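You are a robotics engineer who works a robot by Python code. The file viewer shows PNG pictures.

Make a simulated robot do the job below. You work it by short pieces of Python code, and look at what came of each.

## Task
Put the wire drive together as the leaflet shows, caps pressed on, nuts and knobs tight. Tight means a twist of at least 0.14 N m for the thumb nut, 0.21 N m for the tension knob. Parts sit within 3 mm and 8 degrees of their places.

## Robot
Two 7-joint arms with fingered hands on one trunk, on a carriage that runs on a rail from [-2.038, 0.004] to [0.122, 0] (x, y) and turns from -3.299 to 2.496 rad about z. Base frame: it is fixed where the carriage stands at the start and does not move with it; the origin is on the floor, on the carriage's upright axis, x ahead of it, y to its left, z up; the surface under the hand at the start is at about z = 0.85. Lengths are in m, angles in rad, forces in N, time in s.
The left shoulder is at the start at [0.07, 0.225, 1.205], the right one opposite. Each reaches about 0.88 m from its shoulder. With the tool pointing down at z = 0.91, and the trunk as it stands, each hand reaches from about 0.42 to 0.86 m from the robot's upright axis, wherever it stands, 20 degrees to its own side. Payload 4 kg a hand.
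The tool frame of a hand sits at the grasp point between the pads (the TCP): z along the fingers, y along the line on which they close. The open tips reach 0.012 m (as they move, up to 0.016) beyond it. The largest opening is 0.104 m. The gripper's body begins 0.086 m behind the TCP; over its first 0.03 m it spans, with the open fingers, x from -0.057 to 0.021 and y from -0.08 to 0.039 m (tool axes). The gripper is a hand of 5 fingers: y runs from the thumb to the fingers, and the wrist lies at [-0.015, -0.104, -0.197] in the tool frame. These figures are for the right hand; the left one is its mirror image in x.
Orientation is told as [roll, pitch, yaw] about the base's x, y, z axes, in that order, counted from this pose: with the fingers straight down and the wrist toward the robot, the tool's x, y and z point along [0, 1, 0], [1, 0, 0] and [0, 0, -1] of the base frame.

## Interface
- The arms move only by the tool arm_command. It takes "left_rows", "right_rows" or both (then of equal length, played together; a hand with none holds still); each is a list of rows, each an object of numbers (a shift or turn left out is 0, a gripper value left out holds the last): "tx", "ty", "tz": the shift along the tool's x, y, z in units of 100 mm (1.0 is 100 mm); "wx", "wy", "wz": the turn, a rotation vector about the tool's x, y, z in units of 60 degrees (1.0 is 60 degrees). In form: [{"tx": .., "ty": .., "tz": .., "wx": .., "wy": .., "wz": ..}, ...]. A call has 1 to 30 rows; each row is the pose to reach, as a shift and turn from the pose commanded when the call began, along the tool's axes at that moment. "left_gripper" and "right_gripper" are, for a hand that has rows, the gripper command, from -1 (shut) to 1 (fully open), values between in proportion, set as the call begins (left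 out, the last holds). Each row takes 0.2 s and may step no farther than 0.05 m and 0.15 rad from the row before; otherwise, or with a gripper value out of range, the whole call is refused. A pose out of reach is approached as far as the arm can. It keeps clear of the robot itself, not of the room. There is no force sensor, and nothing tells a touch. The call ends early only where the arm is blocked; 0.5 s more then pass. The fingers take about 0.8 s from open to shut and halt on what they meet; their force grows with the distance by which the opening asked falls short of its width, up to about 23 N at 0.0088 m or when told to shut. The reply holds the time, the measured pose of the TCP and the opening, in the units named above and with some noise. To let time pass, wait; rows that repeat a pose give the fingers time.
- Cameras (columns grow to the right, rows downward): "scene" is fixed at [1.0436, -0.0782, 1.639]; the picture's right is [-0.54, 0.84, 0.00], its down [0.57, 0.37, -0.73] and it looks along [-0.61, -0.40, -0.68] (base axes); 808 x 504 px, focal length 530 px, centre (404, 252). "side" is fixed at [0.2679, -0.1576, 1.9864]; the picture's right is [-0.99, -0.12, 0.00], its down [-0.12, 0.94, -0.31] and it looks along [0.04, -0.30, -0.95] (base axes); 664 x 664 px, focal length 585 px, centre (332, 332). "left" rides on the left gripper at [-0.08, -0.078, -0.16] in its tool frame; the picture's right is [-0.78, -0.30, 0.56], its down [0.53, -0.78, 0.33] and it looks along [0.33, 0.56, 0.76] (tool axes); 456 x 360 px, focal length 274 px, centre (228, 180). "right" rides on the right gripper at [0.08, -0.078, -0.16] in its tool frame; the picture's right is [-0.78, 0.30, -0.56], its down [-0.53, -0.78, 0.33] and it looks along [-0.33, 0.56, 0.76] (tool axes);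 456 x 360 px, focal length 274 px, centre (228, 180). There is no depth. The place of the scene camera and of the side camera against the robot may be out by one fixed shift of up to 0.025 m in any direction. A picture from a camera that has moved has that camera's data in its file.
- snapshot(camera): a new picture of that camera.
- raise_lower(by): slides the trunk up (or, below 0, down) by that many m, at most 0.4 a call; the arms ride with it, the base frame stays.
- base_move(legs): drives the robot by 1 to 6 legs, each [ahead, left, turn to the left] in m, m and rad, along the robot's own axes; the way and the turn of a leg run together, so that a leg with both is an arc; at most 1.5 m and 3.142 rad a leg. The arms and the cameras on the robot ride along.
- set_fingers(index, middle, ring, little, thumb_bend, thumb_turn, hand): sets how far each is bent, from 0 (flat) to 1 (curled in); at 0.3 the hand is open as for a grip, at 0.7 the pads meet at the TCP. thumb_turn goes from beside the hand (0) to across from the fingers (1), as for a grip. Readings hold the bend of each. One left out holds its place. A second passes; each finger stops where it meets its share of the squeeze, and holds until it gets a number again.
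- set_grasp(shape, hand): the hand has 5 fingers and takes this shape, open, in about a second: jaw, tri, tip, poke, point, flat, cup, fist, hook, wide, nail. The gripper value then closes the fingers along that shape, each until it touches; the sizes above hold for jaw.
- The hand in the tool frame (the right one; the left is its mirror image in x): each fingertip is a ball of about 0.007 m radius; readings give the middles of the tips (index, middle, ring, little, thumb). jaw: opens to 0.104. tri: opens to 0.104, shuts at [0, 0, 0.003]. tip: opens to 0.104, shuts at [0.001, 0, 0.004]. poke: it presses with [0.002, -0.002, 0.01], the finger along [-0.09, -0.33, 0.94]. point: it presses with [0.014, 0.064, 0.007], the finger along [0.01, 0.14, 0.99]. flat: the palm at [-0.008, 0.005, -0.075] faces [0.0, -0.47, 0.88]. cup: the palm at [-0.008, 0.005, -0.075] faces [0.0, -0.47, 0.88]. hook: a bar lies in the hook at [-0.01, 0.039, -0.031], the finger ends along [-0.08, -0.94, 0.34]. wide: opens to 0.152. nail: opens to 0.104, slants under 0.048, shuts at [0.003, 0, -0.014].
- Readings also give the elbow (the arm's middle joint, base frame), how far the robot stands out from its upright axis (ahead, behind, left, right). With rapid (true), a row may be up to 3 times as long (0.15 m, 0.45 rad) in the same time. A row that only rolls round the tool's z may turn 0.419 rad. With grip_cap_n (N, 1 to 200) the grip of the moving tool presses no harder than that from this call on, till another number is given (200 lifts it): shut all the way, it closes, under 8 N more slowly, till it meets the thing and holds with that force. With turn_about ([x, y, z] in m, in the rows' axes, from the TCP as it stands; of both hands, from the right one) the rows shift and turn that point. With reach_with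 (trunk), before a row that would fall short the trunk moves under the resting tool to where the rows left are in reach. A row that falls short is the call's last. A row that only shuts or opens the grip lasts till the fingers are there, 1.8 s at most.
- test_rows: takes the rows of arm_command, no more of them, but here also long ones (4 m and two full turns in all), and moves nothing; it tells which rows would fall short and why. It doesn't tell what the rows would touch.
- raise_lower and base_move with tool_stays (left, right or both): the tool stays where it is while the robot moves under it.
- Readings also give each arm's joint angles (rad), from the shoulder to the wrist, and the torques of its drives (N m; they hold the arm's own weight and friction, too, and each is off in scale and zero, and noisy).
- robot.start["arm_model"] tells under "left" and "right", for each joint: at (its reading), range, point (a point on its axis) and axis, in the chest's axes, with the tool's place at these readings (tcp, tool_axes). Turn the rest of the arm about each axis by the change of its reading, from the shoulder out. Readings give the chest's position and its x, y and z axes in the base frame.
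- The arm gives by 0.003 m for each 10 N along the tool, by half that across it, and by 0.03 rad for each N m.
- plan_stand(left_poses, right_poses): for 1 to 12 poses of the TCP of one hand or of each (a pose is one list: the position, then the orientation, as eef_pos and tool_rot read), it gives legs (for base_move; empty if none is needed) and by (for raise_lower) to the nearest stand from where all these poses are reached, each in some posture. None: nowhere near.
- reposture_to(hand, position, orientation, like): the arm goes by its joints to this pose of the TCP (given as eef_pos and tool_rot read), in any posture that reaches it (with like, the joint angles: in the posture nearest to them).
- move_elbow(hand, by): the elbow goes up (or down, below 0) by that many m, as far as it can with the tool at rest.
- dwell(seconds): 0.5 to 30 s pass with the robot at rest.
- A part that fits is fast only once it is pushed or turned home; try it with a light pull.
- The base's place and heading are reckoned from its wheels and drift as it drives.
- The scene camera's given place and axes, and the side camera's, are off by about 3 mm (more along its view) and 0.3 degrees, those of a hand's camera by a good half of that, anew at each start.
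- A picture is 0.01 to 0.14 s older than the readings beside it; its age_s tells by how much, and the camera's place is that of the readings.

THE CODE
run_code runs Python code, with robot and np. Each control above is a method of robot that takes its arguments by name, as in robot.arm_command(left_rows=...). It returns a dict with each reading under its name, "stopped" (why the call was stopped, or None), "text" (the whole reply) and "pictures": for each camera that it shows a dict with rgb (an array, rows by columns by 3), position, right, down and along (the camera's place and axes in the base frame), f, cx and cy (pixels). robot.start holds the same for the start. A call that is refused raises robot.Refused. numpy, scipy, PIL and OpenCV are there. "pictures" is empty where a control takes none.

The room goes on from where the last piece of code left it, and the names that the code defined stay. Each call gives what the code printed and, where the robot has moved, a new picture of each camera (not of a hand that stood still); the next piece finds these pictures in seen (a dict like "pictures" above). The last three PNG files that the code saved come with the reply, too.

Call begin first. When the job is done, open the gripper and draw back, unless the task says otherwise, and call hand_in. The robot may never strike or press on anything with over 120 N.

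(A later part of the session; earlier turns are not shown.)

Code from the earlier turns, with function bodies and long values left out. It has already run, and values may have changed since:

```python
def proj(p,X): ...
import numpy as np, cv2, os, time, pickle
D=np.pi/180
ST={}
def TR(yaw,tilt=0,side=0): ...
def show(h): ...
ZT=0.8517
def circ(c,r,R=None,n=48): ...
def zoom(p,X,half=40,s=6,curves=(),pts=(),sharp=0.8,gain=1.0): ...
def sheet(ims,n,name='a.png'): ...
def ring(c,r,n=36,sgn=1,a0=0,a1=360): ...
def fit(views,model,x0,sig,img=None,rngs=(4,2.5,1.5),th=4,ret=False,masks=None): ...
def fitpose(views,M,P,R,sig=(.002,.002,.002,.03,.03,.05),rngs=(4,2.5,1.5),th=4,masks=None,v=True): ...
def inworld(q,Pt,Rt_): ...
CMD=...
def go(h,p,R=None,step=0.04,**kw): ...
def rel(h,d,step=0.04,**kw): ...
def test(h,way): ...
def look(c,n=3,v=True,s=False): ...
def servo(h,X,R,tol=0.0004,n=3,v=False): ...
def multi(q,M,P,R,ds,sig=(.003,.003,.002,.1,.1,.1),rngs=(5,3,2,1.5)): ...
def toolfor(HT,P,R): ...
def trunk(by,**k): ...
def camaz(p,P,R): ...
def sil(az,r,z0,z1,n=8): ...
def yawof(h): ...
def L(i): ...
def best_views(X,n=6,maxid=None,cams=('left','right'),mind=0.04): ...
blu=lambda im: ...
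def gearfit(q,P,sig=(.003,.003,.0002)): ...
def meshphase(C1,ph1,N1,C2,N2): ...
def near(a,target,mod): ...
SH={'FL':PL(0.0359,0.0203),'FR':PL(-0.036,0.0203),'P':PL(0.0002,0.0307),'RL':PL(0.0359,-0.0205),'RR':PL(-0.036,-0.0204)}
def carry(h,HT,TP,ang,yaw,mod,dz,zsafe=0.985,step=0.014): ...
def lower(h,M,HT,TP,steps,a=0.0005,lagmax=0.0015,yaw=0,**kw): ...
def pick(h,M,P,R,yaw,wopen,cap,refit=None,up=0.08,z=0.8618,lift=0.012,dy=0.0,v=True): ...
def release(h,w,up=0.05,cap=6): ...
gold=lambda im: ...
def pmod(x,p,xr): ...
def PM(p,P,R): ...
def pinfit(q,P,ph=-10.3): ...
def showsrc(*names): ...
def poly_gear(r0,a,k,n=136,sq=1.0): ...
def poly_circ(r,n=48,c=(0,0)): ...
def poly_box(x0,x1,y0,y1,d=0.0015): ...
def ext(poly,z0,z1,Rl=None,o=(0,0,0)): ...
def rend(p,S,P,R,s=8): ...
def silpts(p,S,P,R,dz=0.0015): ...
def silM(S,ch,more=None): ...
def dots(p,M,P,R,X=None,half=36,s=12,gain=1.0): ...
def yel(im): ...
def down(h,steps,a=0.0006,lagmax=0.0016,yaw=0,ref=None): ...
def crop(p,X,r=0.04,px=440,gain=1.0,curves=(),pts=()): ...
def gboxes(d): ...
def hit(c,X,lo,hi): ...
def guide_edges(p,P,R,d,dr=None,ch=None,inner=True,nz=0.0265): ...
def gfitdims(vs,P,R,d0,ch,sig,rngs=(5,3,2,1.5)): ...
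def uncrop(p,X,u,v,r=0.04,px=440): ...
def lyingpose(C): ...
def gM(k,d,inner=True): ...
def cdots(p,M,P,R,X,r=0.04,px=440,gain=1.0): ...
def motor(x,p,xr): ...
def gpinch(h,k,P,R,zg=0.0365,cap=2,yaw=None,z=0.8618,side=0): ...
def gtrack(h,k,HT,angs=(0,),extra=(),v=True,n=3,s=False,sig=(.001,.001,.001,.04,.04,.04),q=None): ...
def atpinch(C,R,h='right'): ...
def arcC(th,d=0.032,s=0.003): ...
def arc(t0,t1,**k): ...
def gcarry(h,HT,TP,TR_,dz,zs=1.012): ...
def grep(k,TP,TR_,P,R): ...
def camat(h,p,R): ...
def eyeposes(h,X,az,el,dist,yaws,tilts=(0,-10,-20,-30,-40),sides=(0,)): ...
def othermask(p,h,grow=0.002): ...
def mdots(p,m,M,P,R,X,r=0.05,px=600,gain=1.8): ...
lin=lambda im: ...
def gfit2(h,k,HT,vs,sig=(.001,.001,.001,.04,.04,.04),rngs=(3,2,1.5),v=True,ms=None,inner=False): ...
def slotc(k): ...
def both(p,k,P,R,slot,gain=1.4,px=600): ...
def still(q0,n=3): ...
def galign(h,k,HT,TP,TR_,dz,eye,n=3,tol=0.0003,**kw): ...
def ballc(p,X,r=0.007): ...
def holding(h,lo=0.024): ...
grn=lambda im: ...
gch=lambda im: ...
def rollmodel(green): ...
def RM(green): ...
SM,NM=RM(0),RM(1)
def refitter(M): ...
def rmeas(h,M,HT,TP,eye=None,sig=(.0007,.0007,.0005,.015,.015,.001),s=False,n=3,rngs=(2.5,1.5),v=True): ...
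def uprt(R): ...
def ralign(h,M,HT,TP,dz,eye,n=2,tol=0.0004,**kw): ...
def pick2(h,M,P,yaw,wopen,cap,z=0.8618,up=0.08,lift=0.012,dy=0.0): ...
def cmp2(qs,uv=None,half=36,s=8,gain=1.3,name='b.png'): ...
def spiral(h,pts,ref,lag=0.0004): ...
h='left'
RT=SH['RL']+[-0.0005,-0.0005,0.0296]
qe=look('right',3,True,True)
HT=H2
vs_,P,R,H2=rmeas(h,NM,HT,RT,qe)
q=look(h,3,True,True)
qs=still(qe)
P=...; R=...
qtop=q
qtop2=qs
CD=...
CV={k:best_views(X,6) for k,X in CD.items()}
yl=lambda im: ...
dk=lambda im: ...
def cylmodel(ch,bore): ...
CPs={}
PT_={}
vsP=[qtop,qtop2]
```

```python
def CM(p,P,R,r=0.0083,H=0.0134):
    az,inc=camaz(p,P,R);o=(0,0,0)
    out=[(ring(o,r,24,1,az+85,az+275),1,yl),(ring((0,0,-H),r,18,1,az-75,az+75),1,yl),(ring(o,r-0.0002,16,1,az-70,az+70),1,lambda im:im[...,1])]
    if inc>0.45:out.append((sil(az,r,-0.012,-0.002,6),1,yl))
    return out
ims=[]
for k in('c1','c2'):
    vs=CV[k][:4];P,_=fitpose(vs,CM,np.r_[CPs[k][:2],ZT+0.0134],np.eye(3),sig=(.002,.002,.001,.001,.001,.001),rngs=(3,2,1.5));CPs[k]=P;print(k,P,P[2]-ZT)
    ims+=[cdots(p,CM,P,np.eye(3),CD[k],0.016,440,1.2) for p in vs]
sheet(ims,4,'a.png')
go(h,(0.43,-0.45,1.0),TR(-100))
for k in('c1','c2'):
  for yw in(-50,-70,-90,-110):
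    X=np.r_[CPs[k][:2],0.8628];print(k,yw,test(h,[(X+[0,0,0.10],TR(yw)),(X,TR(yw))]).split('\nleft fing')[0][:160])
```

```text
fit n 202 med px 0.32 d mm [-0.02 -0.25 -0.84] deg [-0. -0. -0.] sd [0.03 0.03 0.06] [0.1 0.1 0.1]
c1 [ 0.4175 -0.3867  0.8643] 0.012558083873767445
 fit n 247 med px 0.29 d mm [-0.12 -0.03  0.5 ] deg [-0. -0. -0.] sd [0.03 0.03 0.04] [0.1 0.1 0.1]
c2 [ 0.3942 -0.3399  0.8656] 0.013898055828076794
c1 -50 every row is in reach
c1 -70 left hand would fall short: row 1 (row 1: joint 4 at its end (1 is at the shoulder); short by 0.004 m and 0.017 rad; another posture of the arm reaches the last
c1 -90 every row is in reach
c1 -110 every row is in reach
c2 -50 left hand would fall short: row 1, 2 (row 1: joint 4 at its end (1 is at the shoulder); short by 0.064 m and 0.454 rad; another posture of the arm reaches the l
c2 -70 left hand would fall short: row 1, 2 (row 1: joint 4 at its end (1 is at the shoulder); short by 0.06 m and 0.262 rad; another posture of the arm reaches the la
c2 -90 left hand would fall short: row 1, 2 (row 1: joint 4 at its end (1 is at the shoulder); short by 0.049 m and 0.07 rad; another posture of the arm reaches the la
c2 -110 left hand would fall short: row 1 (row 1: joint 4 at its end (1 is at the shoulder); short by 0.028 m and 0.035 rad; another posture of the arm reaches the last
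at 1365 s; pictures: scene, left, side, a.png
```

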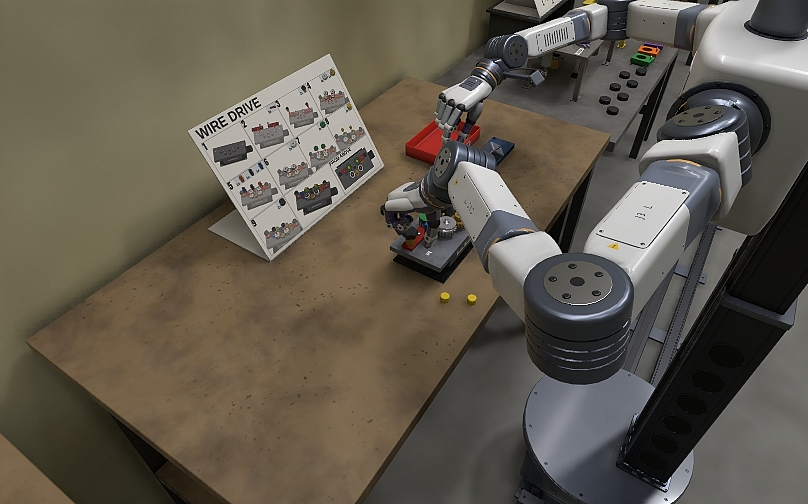

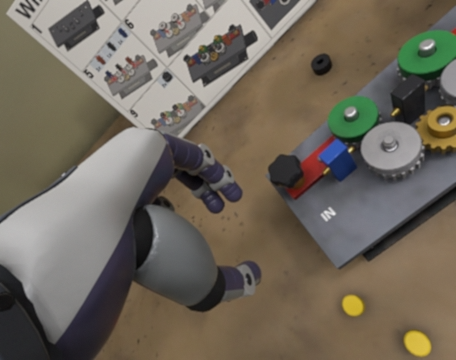

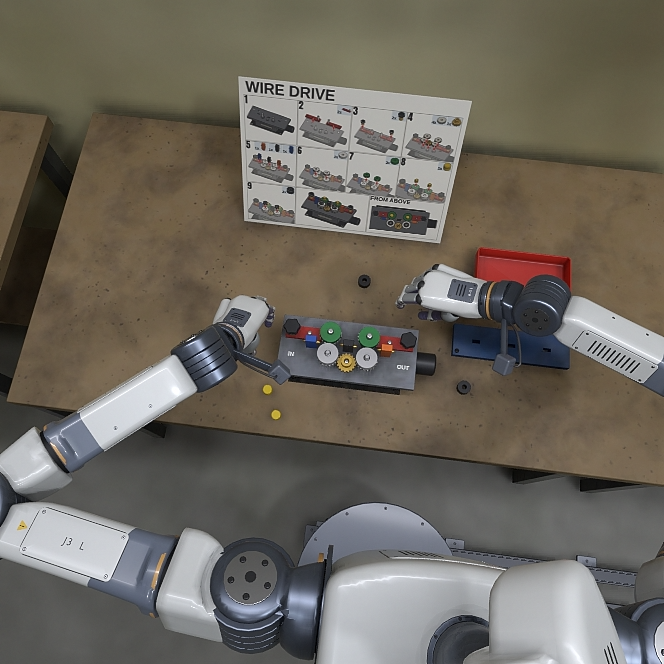

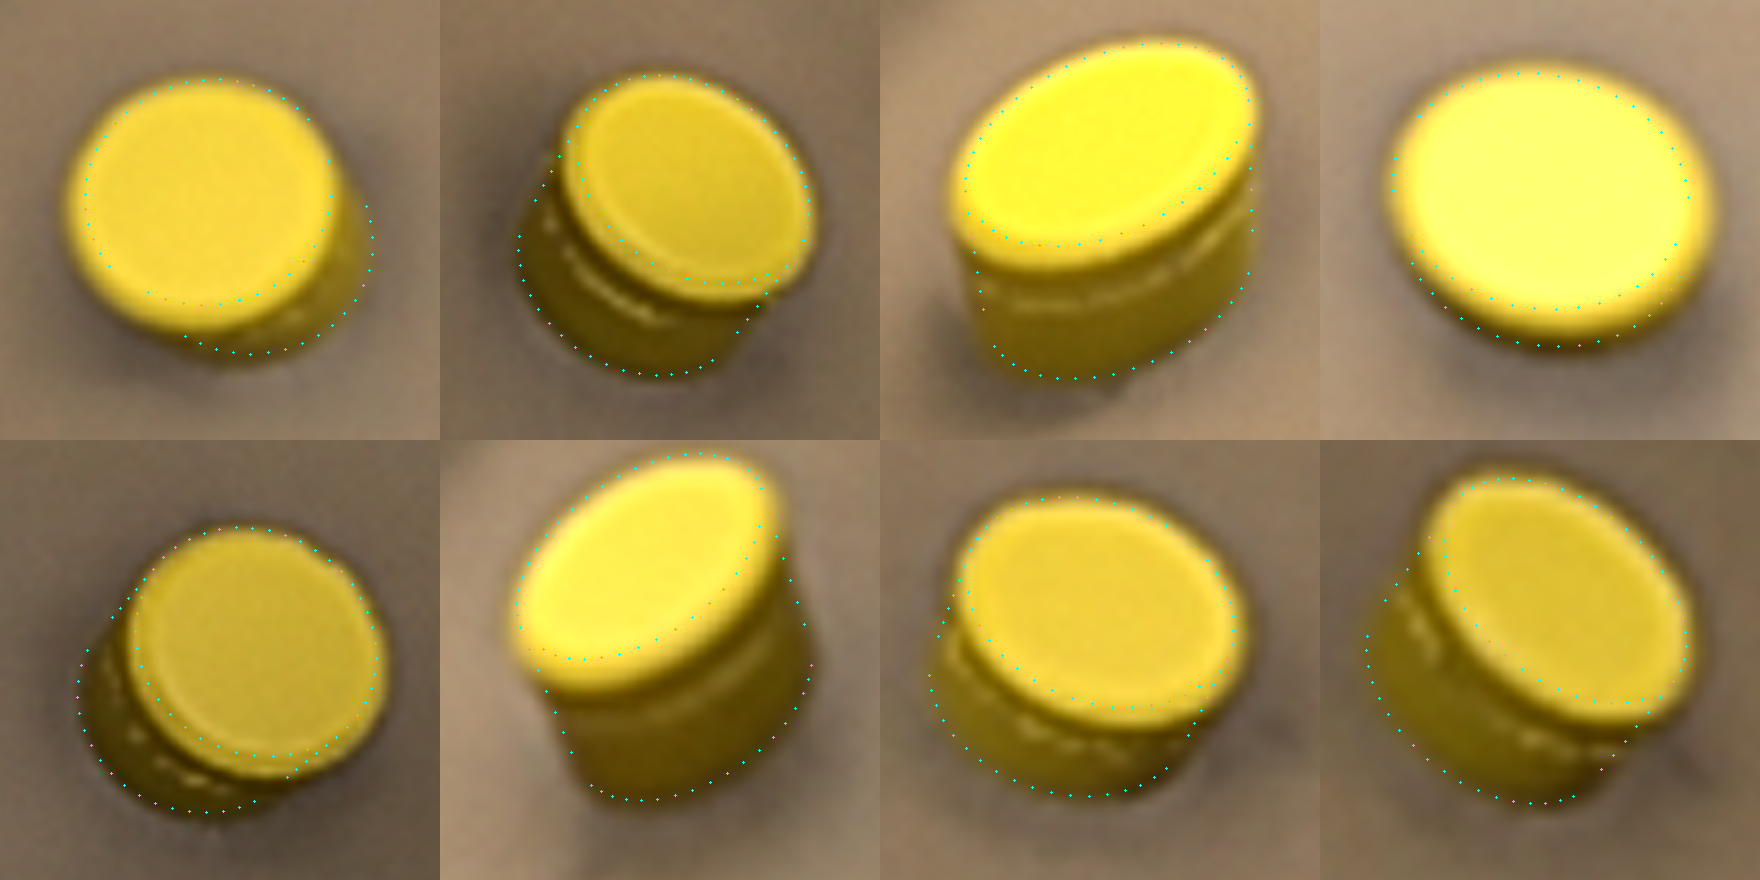

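```python
def capm(x,p,xr):
    xr=x if xr is None else xr
    az,inc=camaz(p,xr[:3],np.eye(3));b=np.array([x[0],x[1],ZT])
    return [(ring(x[:3],x[3],24,1,az+85,az+275),1,yl),(ring(x[:3],x[3],16,1,az-70,az+70),1,gch),(ring(b,x[4],18,1,az-75,az+75),1,yl)]
for k in('c1','c2'):
    vs=[p for p in CV[k] if p['cam']=='right'] or CV[k]
    x=fit(CV[k],capm,np.r_[CPs[k][:2],ZT+0.012,0.0089,0.0085],(.002,.002,.002,.001,.001),rngs=(3,2,1.5));print(k,np.round(x[:2],4),np.round((x[2]-ZT)*1e3,2),np.round(x[3:]*1e3,2),round(fit.info['med'],2));CPs[k]=x[:3]
trunk(0.08)
go('right',(0.12,-0.52,1.03),TR(-12,-24))
go(h,(0.43,-0.45,1.0),TR(-100));show(h)
for k in('c1','c2'):
  for yw in(-50,-70,-90,-110):
    X=np.r_[CPs[k][:2],0.8628];print(k,yw,test(h,[(X+[0,0,0.12],TR(yw)),(X,TR(yw))]).split('\nleft fing')[0][:160])
```

```text
c1 [ 0.418  -0.3864] 12.53 [8.88 8.11] 0.21
c2 [ 0.3943 -0.34  ] 13.02 [8.83 7.84] 0.19
trunk [0.1195, -0.0003, 1.3359] None elbows [0.6787, -0.1197, 1.3226] [-0.2894, -0.3503, 1.2731]
left [ 0.4281 -0.4499  1.    ] [  -0.2   -0.2 -100.1] w 0.042 q [0.986, 1.417, -1.435, 2.206, 0.695, -0.806, 0.942] elbow [0.676, -0.1343, 1.2989]
c1 -50 every row is in reach
c1 -70 every row is in reach
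c1 -90 every row is in reach
c1 -110 every row is in reach
c2 -50 left hand would fall short: row 1 (row 1: joint 4 at its end (1 is at the shoulder); short by 0.014 m and 0.105 rad; another posture of the arm reaches the last
c2 -70 left hand would fall short: row 1 (row 1: joint 4 at its end (1 is at the shoulder); short by 0.021 m and 0.087 rad; another posture of the arm reaches the last
c2 -90 left hand would fall short: row 1 (row 1: joint 4 at its end (1 is at the shoulder); short by 0.011 m and 0.017 rad; another posture of the arm reaches the last
c2 -110 every row is in reach
at 1369 s; pictures: scene, right, side
```

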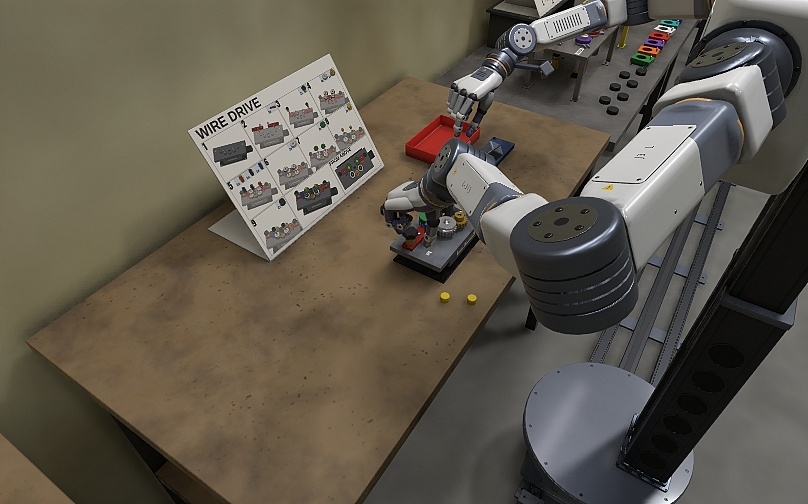

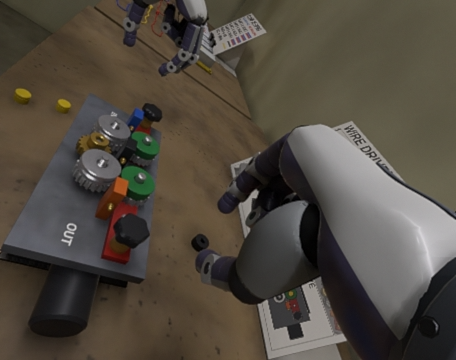

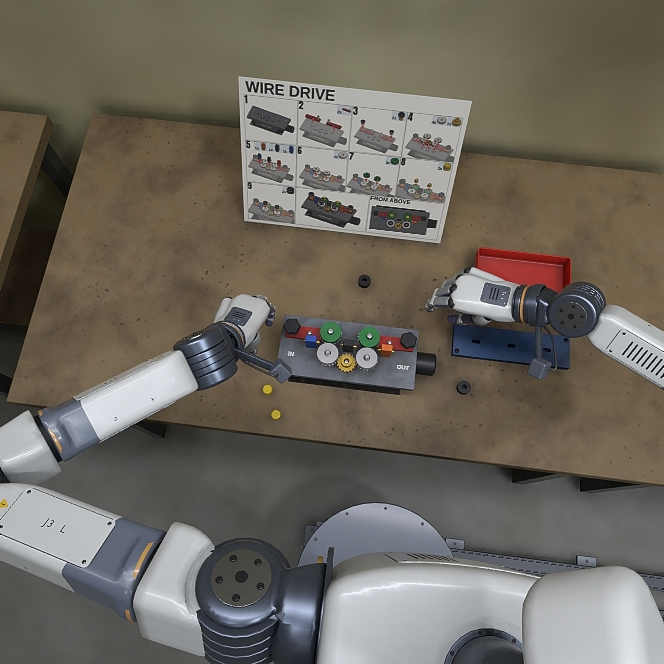

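```python
def CM(p,P,R,r=0.0088,rb=0.0081,H=0.0127):
    az,inc=camaz(p,P,R);o=(0,0,0)
    out=[(ring(o,r,24,1,az+85,az+275),1,yl),(ring((0,0,-H),rb,18,1,az-75,az+75),1,yl),(ring(o,r,16,1,az-70,az+70),1,gch)]
    return out
qg,q,HT=pick2(h,CM,np.r_[CPs['c1'][:2],ZT+0.0127],-60,0.026,4,z=0.8626,up=0.12,dy=0.0015);holding(h,0.02);show(h)
cmp2([qg,q],half=24,s=12)
sheet([dots(p,CM,*inworld(p,*HT),None,30,12,1.2) for p in(qg,q)],2,'a.png')
```

```text
look left (20, 18) TCP [ 417.8 -386.   862.6] -cmd mm [ 0.3 -0.8  0.3] mrad [-3.8 -2.7 -1.3] w 0.025
in tool [ 0.1  1.2 -1.8] [[-9.2, 12.2, 3.9], [9.1, 11.1, 3.5], [0.1, -13.6, 4.2]] 0.0071
left [ 0.4186 -0.3851  0.8733] [  0.1  -0.3 -60.1] w 0.0071 q [0.679, 1.138, -1.569, 2.168, 0.096, -1.34, 1.951] elbow [0.643, -0.1722, 1.2114]
at 1377 s; pictures: scene, left, side, b.png, a.png
```

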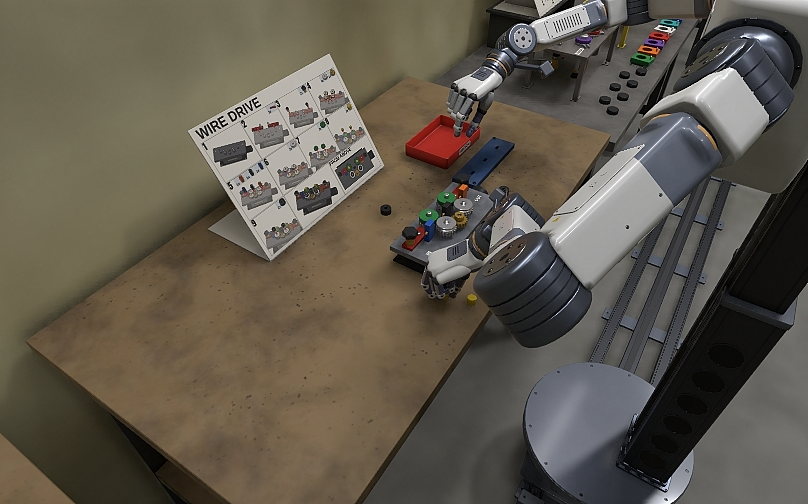

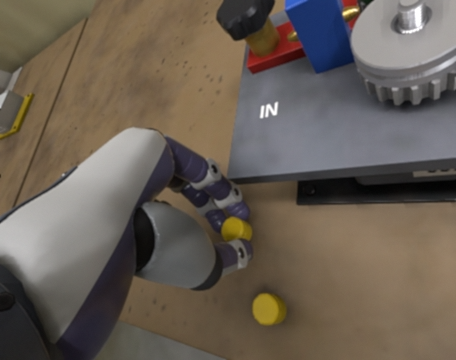

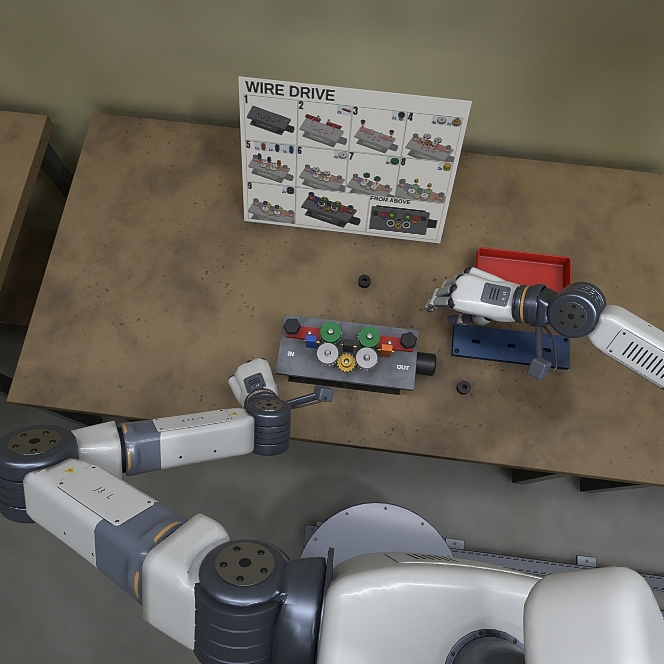

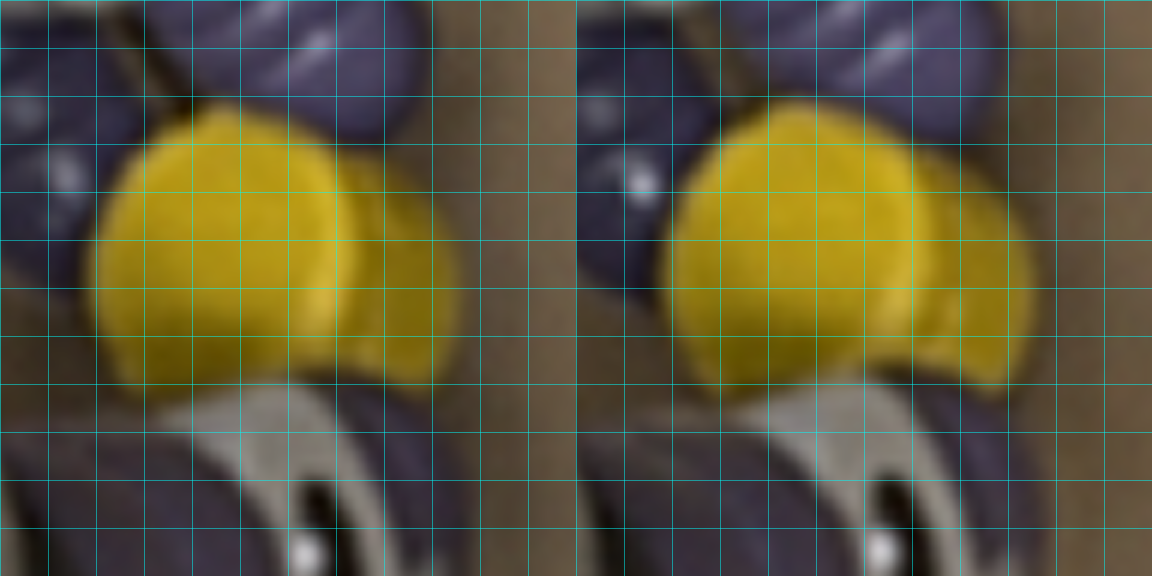

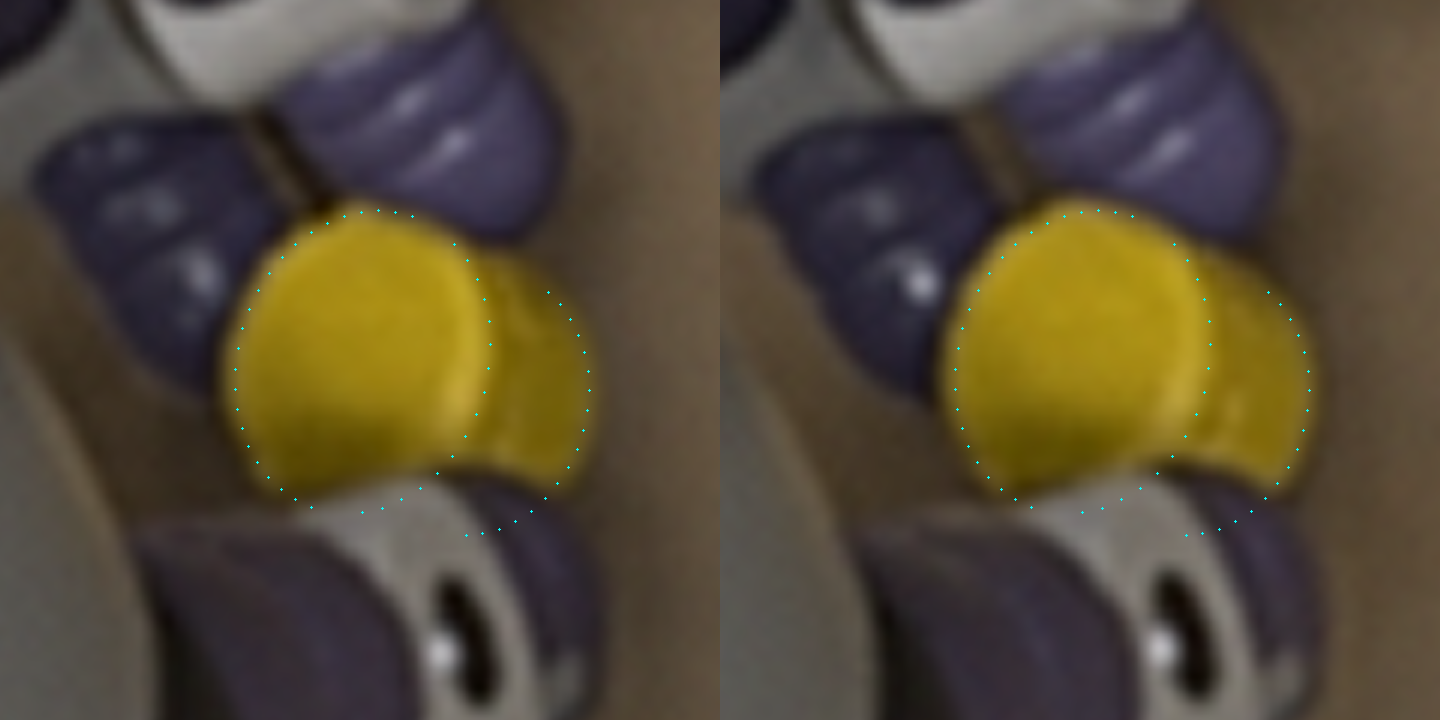

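```python
CT=SH['RR']+[-0.0002,0,0.0423]
carry(h,HT,CT,0,-95,0,0.016,zsafe=0.985);holding(h,0.02);show(h)
qe=look('right',3,True,True)
X,Rr=toolfor(HT,CT+[0,0,0.0105],uprt(inworld(look(h,2,False,True),*HT)[1]))
q2=servo(h,X,Rr,tol=0.0004,n=3)
vs_,P,R,H2=rmeas(h,CM,HT,CT,qe)
cmp2([qg,vs_[0]],half=24,s=12)
def withpin(p,M,P,R,k,top=0.0365,r=0.0046,half=32,s=12,gain=1.2):
    X=P-[0,0,0.012];im=dots(p,M,P,R,X,half,s,gain)
    for z in(0.0296,top):cv2.polylines(im,[np.round(((proj(p,circ(SH[k]+[0,0,z],r))-proj(p,X)+half)*s-0.5)*16).astype(np.int32)],False,(255,0,255),1,cv2.LINE_AA,4)
    return im
sheet([withpin(p,CM,P,R,'RR') for p in vs_],2,'a.png')
```

```text
left [ 0.2362 -0.4897  0.9699] [ -0.2   0.  -94.7] w 0.0072 q [1.014, 0.771, -1.496, 2.086, 0.438, -1.309, 1.353] elbow [0.5663, -0.2919, 1.1999]
look right (37, 55) TCP [ 119.6 -520.8 1032.3] -cmd mm [-0.4 -0.8  2.3] mrad [-2.9 -1.6  1.1] w 0.0313
servo left left over mm [0.14 0.29 0.06] (21, 42)
part-target [-0.42 -0.33 11.3 ] tilt [ 0.8 -0.4] in tool [-0.2  1.2 -2.7] tcp-cmd [ 0. -0.  0.] n 48 med 0.12 (22, 41)
at 1384 s; pictures: scene, left, side, b.png, a.png
```

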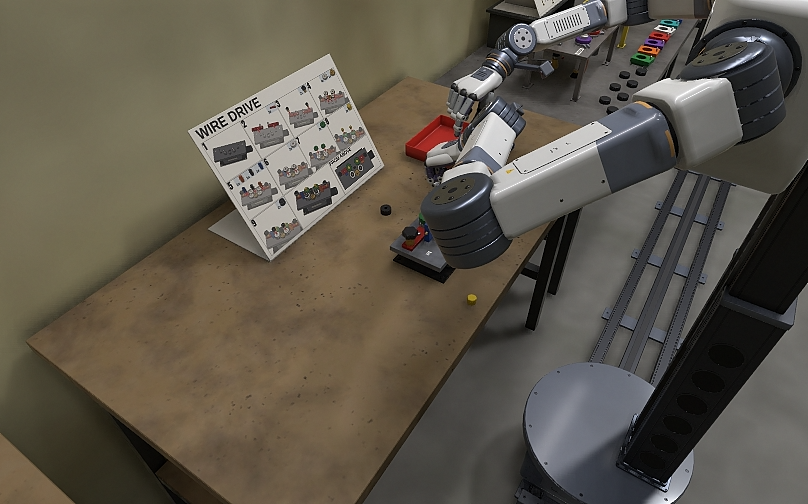

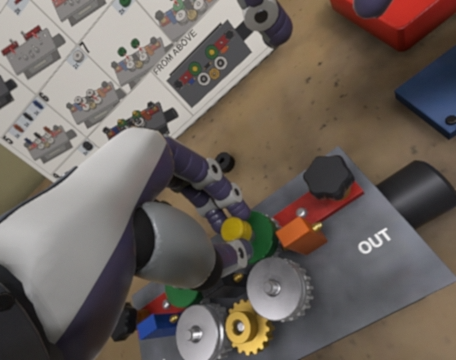

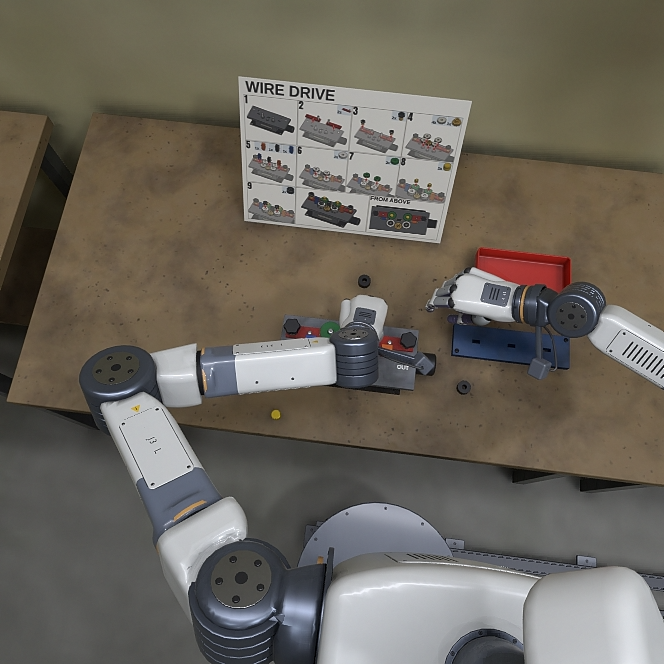

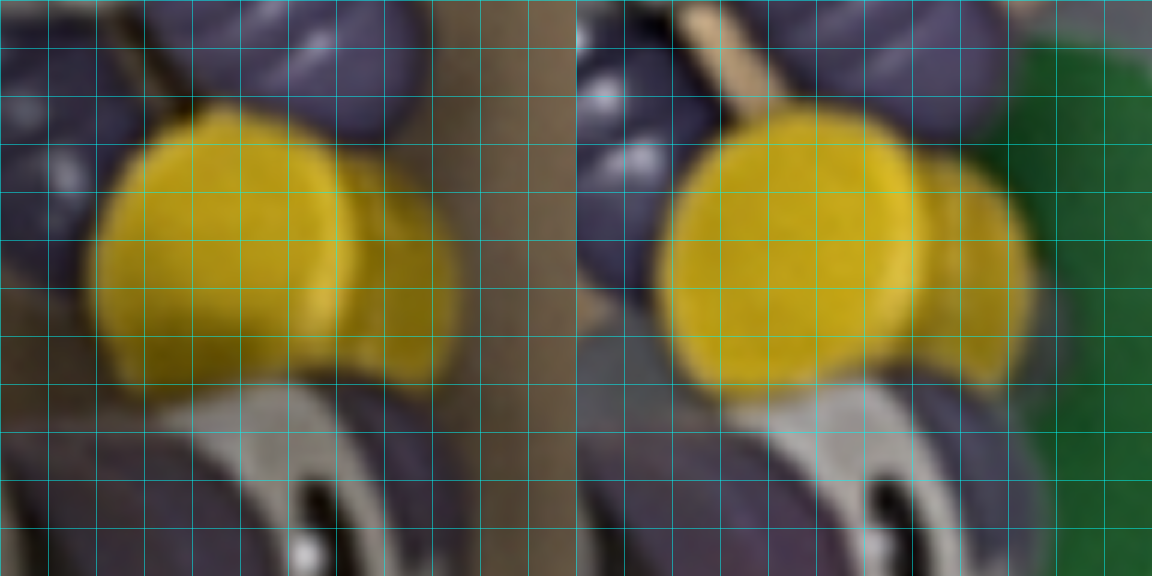

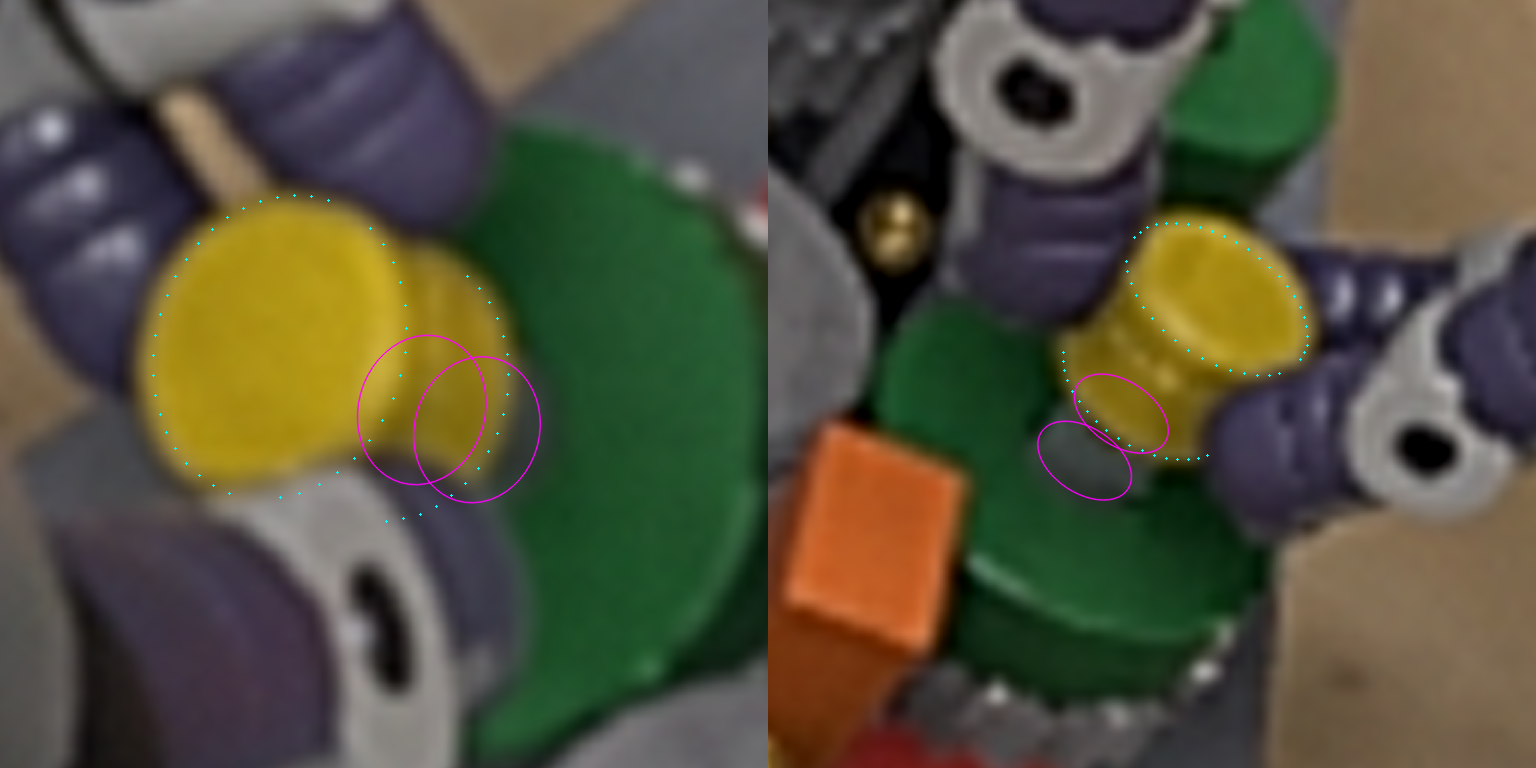

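```python
HT=((HT[0]+H2[0])/2,HT[1])
rel(h,[0.0002,0,0])
ql=down(h,[-0.0025,0.0015,0.0015,0.0015,0.0015,0.0015,0.001],a=0.0005,lagmax=0.002,ref=(HT,CT))
vs_,P,R,H2=rmeas(h,CM,HT,CT,qe,sig=(.001,.001,.001,.05,.05,.001))
sheet([withpin(p,CM,P,R,'RR') for p in vs_],2,'a.png')
```

```text
tcp-cmd [-0.   0.2  0.4] part-target [-0.1 -0.1  8.8] (22, 41) 0.0072
tcp-cmd [-0.1  0.2  0.7] part-target [-0.2 -0.1  7.6] (22, 40) 0.0072
tcp-cmd [-0.2 -0.1  0.1] part-target [-0.3 -0.4  5.5] (21, 37) 0.0072
tcp-cmd [ 0.1 -0.3  0. ] part-target [ 0.  -0.6  3.9] (23, 37) 0.0075
tcp-cmd [-0.5 -0.6  0.4] part-target [-0.6 -0.9  2.8] (22, 37) 0.0075
tcp-cmd [-0.4 -0.3  0.4] part-target [-0.4 -0.6  1.2] (22, 37) 0.0075
tcp-cmd [-0.4 -0.2  0.6] part-target [-0.5 -0.5  0.5] (20, 37) 0.0076
part-target [-0.93 -0.25  1.71] tilt [ 0.9 -1.4] in tool [-0.5  1.  -3.5] tcp-cmd [-0.4 -0.2  0.7] n 47 med 0.15 (22, 37)
at 1392 s; pictures: scene, left, side, a.png
```

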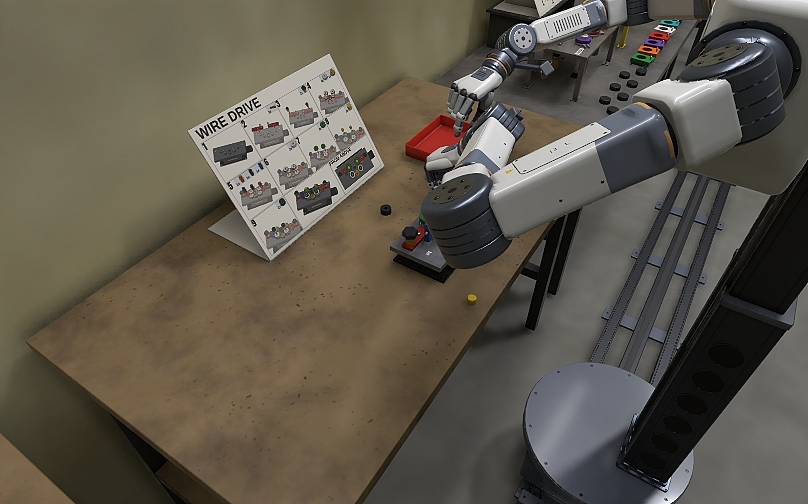

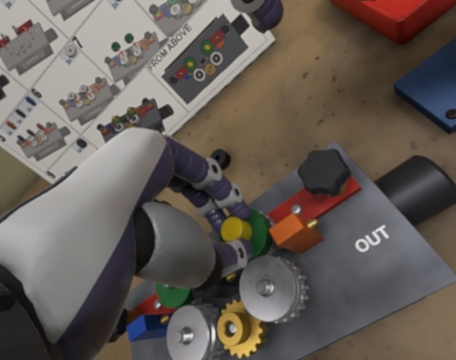

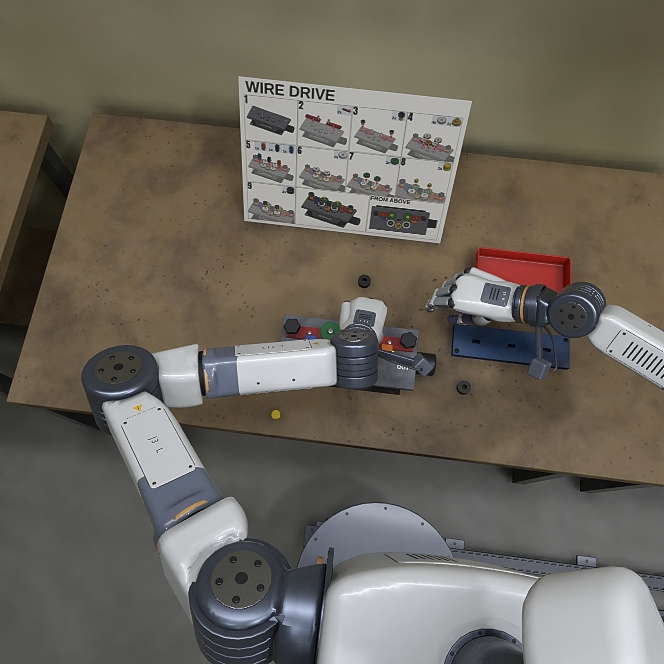

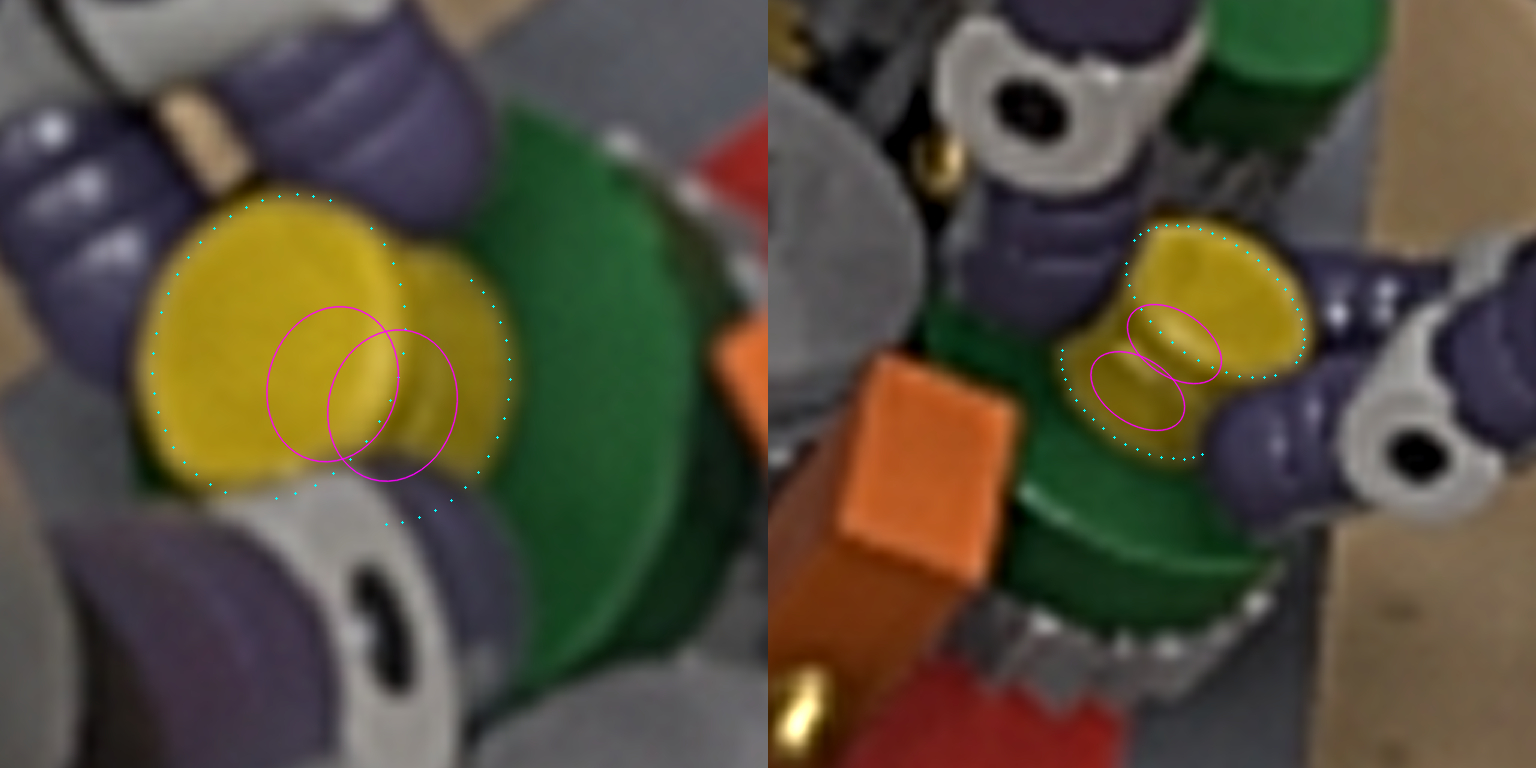

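```python
import inspect
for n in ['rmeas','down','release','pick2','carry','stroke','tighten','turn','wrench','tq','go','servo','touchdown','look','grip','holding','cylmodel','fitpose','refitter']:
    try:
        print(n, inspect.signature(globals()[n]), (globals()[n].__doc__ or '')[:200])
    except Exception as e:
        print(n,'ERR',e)
print({k:(v if k in('left','right') else None) and None for k,v in ST.items()}.keys())
print(CMD)
show()
```

```text
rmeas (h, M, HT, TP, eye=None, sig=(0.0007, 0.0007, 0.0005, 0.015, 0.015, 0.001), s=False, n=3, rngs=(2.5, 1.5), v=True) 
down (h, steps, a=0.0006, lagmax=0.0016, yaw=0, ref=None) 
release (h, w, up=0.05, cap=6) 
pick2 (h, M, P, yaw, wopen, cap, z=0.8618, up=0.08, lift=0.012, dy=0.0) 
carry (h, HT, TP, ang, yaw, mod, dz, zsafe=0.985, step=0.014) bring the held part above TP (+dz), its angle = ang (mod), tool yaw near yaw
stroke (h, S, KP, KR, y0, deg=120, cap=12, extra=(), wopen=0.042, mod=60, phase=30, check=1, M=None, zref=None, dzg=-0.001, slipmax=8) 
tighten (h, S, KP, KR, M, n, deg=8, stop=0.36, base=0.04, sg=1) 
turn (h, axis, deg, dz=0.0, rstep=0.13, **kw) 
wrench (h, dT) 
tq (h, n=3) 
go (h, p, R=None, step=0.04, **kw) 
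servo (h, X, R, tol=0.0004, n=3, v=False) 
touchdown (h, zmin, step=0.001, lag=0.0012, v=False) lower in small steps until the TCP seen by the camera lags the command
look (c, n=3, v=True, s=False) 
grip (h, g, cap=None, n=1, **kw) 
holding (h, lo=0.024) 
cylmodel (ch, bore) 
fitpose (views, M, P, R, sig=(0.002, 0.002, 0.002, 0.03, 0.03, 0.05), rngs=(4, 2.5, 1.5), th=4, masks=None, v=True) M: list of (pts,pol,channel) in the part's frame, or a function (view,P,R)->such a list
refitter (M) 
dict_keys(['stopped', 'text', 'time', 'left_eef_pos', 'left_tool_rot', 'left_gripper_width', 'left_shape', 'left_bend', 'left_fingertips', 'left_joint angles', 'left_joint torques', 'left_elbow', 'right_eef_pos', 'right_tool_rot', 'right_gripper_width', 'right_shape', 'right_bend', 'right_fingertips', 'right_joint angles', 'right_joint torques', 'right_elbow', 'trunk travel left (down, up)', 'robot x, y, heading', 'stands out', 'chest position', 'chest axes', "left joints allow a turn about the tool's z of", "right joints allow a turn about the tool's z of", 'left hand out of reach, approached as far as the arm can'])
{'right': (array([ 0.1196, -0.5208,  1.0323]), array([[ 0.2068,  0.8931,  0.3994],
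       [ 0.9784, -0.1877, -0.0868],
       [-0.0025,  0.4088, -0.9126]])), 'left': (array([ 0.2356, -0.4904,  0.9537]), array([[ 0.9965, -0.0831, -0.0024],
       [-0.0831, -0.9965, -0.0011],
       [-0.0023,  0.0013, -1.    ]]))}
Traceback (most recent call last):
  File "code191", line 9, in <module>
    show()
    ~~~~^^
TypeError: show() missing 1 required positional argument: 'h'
at 1392 s; pictures: none, as the robot has not moved
```

```python
print(ST['text'][:3000])
import dis
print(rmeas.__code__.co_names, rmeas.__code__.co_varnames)
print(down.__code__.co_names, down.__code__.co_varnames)
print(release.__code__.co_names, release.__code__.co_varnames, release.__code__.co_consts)
print(HT, CT)
r=rmeas(h,CM,HT,CT,eye=qe)
```

```text
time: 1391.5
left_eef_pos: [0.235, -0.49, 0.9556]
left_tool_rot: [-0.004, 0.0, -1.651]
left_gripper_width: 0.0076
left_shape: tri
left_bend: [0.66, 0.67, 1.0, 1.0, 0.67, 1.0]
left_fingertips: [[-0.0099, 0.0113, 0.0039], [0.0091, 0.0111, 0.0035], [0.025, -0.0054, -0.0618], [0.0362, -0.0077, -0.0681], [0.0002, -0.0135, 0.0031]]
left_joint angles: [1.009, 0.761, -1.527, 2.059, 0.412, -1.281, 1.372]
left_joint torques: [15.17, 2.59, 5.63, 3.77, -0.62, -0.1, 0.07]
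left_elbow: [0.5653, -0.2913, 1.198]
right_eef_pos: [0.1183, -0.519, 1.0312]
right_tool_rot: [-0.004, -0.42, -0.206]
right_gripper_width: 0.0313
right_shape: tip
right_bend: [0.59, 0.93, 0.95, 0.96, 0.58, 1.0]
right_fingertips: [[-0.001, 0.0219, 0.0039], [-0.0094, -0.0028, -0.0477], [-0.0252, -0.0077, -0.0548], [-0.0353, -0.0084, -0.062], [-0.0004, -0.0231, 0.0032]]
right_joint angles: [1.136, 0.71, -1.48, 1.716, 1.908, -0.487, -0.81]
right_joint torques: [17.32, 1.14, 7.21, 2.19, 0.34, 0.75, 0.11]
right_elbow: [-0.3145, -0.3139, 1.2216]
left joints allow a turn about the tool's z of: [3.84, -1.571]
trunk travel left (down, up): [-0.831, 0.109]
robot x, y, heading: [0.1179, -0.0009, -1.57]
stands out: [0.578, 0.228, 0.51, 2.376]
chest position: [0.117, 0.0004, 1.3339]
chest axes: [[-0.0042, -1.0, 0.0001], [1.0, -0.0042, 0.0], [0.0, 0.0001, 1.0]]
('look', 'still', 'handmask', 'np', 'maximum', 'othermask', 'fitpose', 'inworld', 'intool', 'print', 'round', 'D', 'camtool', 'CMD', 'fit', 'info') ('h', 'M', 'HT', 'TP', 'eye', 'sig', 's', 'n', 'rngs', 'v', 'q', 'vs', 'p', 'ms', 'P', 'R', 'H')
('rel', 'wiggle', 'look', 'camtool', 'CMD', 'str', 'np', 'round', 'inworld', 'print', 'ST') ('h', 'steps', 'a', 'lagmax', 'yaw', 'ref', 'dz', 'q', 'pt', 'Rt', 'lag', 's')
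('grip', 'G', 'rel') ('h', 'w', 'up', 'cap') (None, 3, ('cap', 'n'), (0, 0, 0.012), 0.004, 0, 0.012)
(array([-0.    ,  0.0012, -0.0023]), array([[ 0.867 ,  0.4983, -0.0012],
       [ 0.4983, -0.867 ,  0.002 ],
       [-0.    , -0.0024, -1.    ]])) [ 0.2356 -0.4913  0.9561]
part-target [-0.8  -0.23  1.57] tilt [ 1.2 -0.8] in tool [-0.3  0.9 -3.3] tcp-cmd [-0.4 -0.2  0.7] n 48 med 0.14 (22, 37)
at 1392 s; pictures: none, as the robot has not moved
```

```python
down(h,[-0.001,-0.001,-0.001],lagmax=0.003,ref=(HT,CT))
r=rmeas(h,CM,HT,CT,eye=qe)
```

```text
tcp-cmd [-0.5 -0.3  1.6] part-target [-0.6 -0.6  0.5] (22, 37) 0.0076
tcp-cmd [-0.6 -0.1  2.4] part-target [-0.7 -0.4  0.2] (21, 36) 0.0076
tcp-cmd [-0.6 -0.1  3.3] part-target [-0.7 -0.4  0.2] (21, 36) 0.0076
part-target [-1.08 -0.31  1.39] tilt [ 0.8 -1. ] in tool [-0.4  1.1 -3.5] tcp-cmd [-0.6 -0.1  3.3] n 46 med 0.11 (22, 36)
at 1393 s; pictures: scene, side
```

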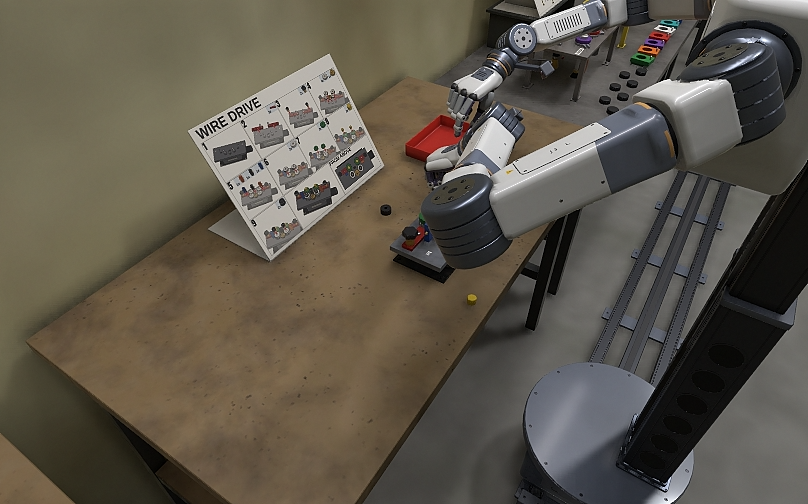

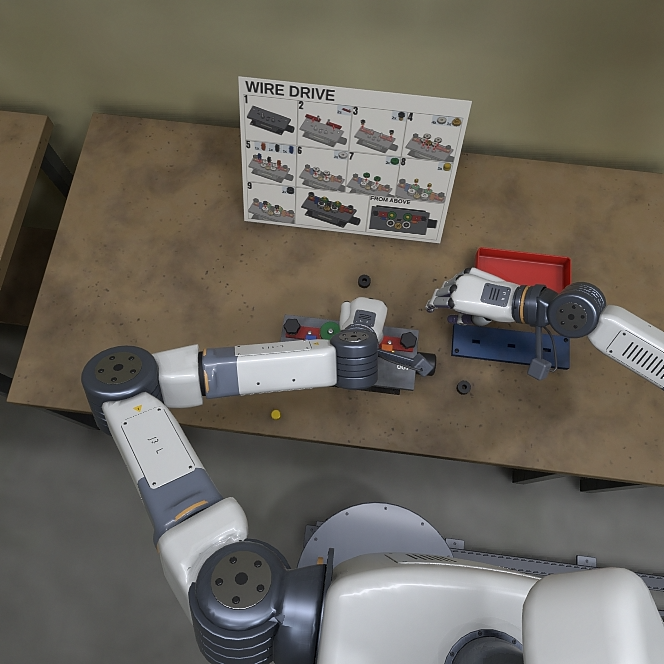

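```python
rel(h,(0,0,0.002),0.002) if False else None
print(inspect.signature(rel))
p,R=CMD[h]
go(h,p+[0,0,0.0022],R)
release(h,0.026,up=0.045,cap=4)
q=look(h,s=True)
qe=look('right')
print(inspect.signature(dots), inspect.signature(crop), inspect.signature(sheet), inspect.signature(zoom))
```

```text
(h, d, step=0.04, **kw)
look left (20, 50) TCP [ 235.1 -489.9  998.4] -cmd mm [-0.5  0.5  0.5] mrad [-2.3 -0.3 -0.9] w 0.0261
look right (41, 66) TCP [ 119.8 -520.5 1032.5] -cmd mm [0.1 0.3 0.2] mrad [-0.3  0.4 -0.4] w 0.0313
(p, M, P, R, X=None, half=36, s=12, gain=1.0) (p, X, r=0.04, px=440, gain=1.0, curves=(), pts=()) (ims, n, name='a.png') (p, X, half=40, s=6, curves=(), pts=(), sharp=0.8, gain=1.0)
at 1397 s; pictures: scene, left, side
```

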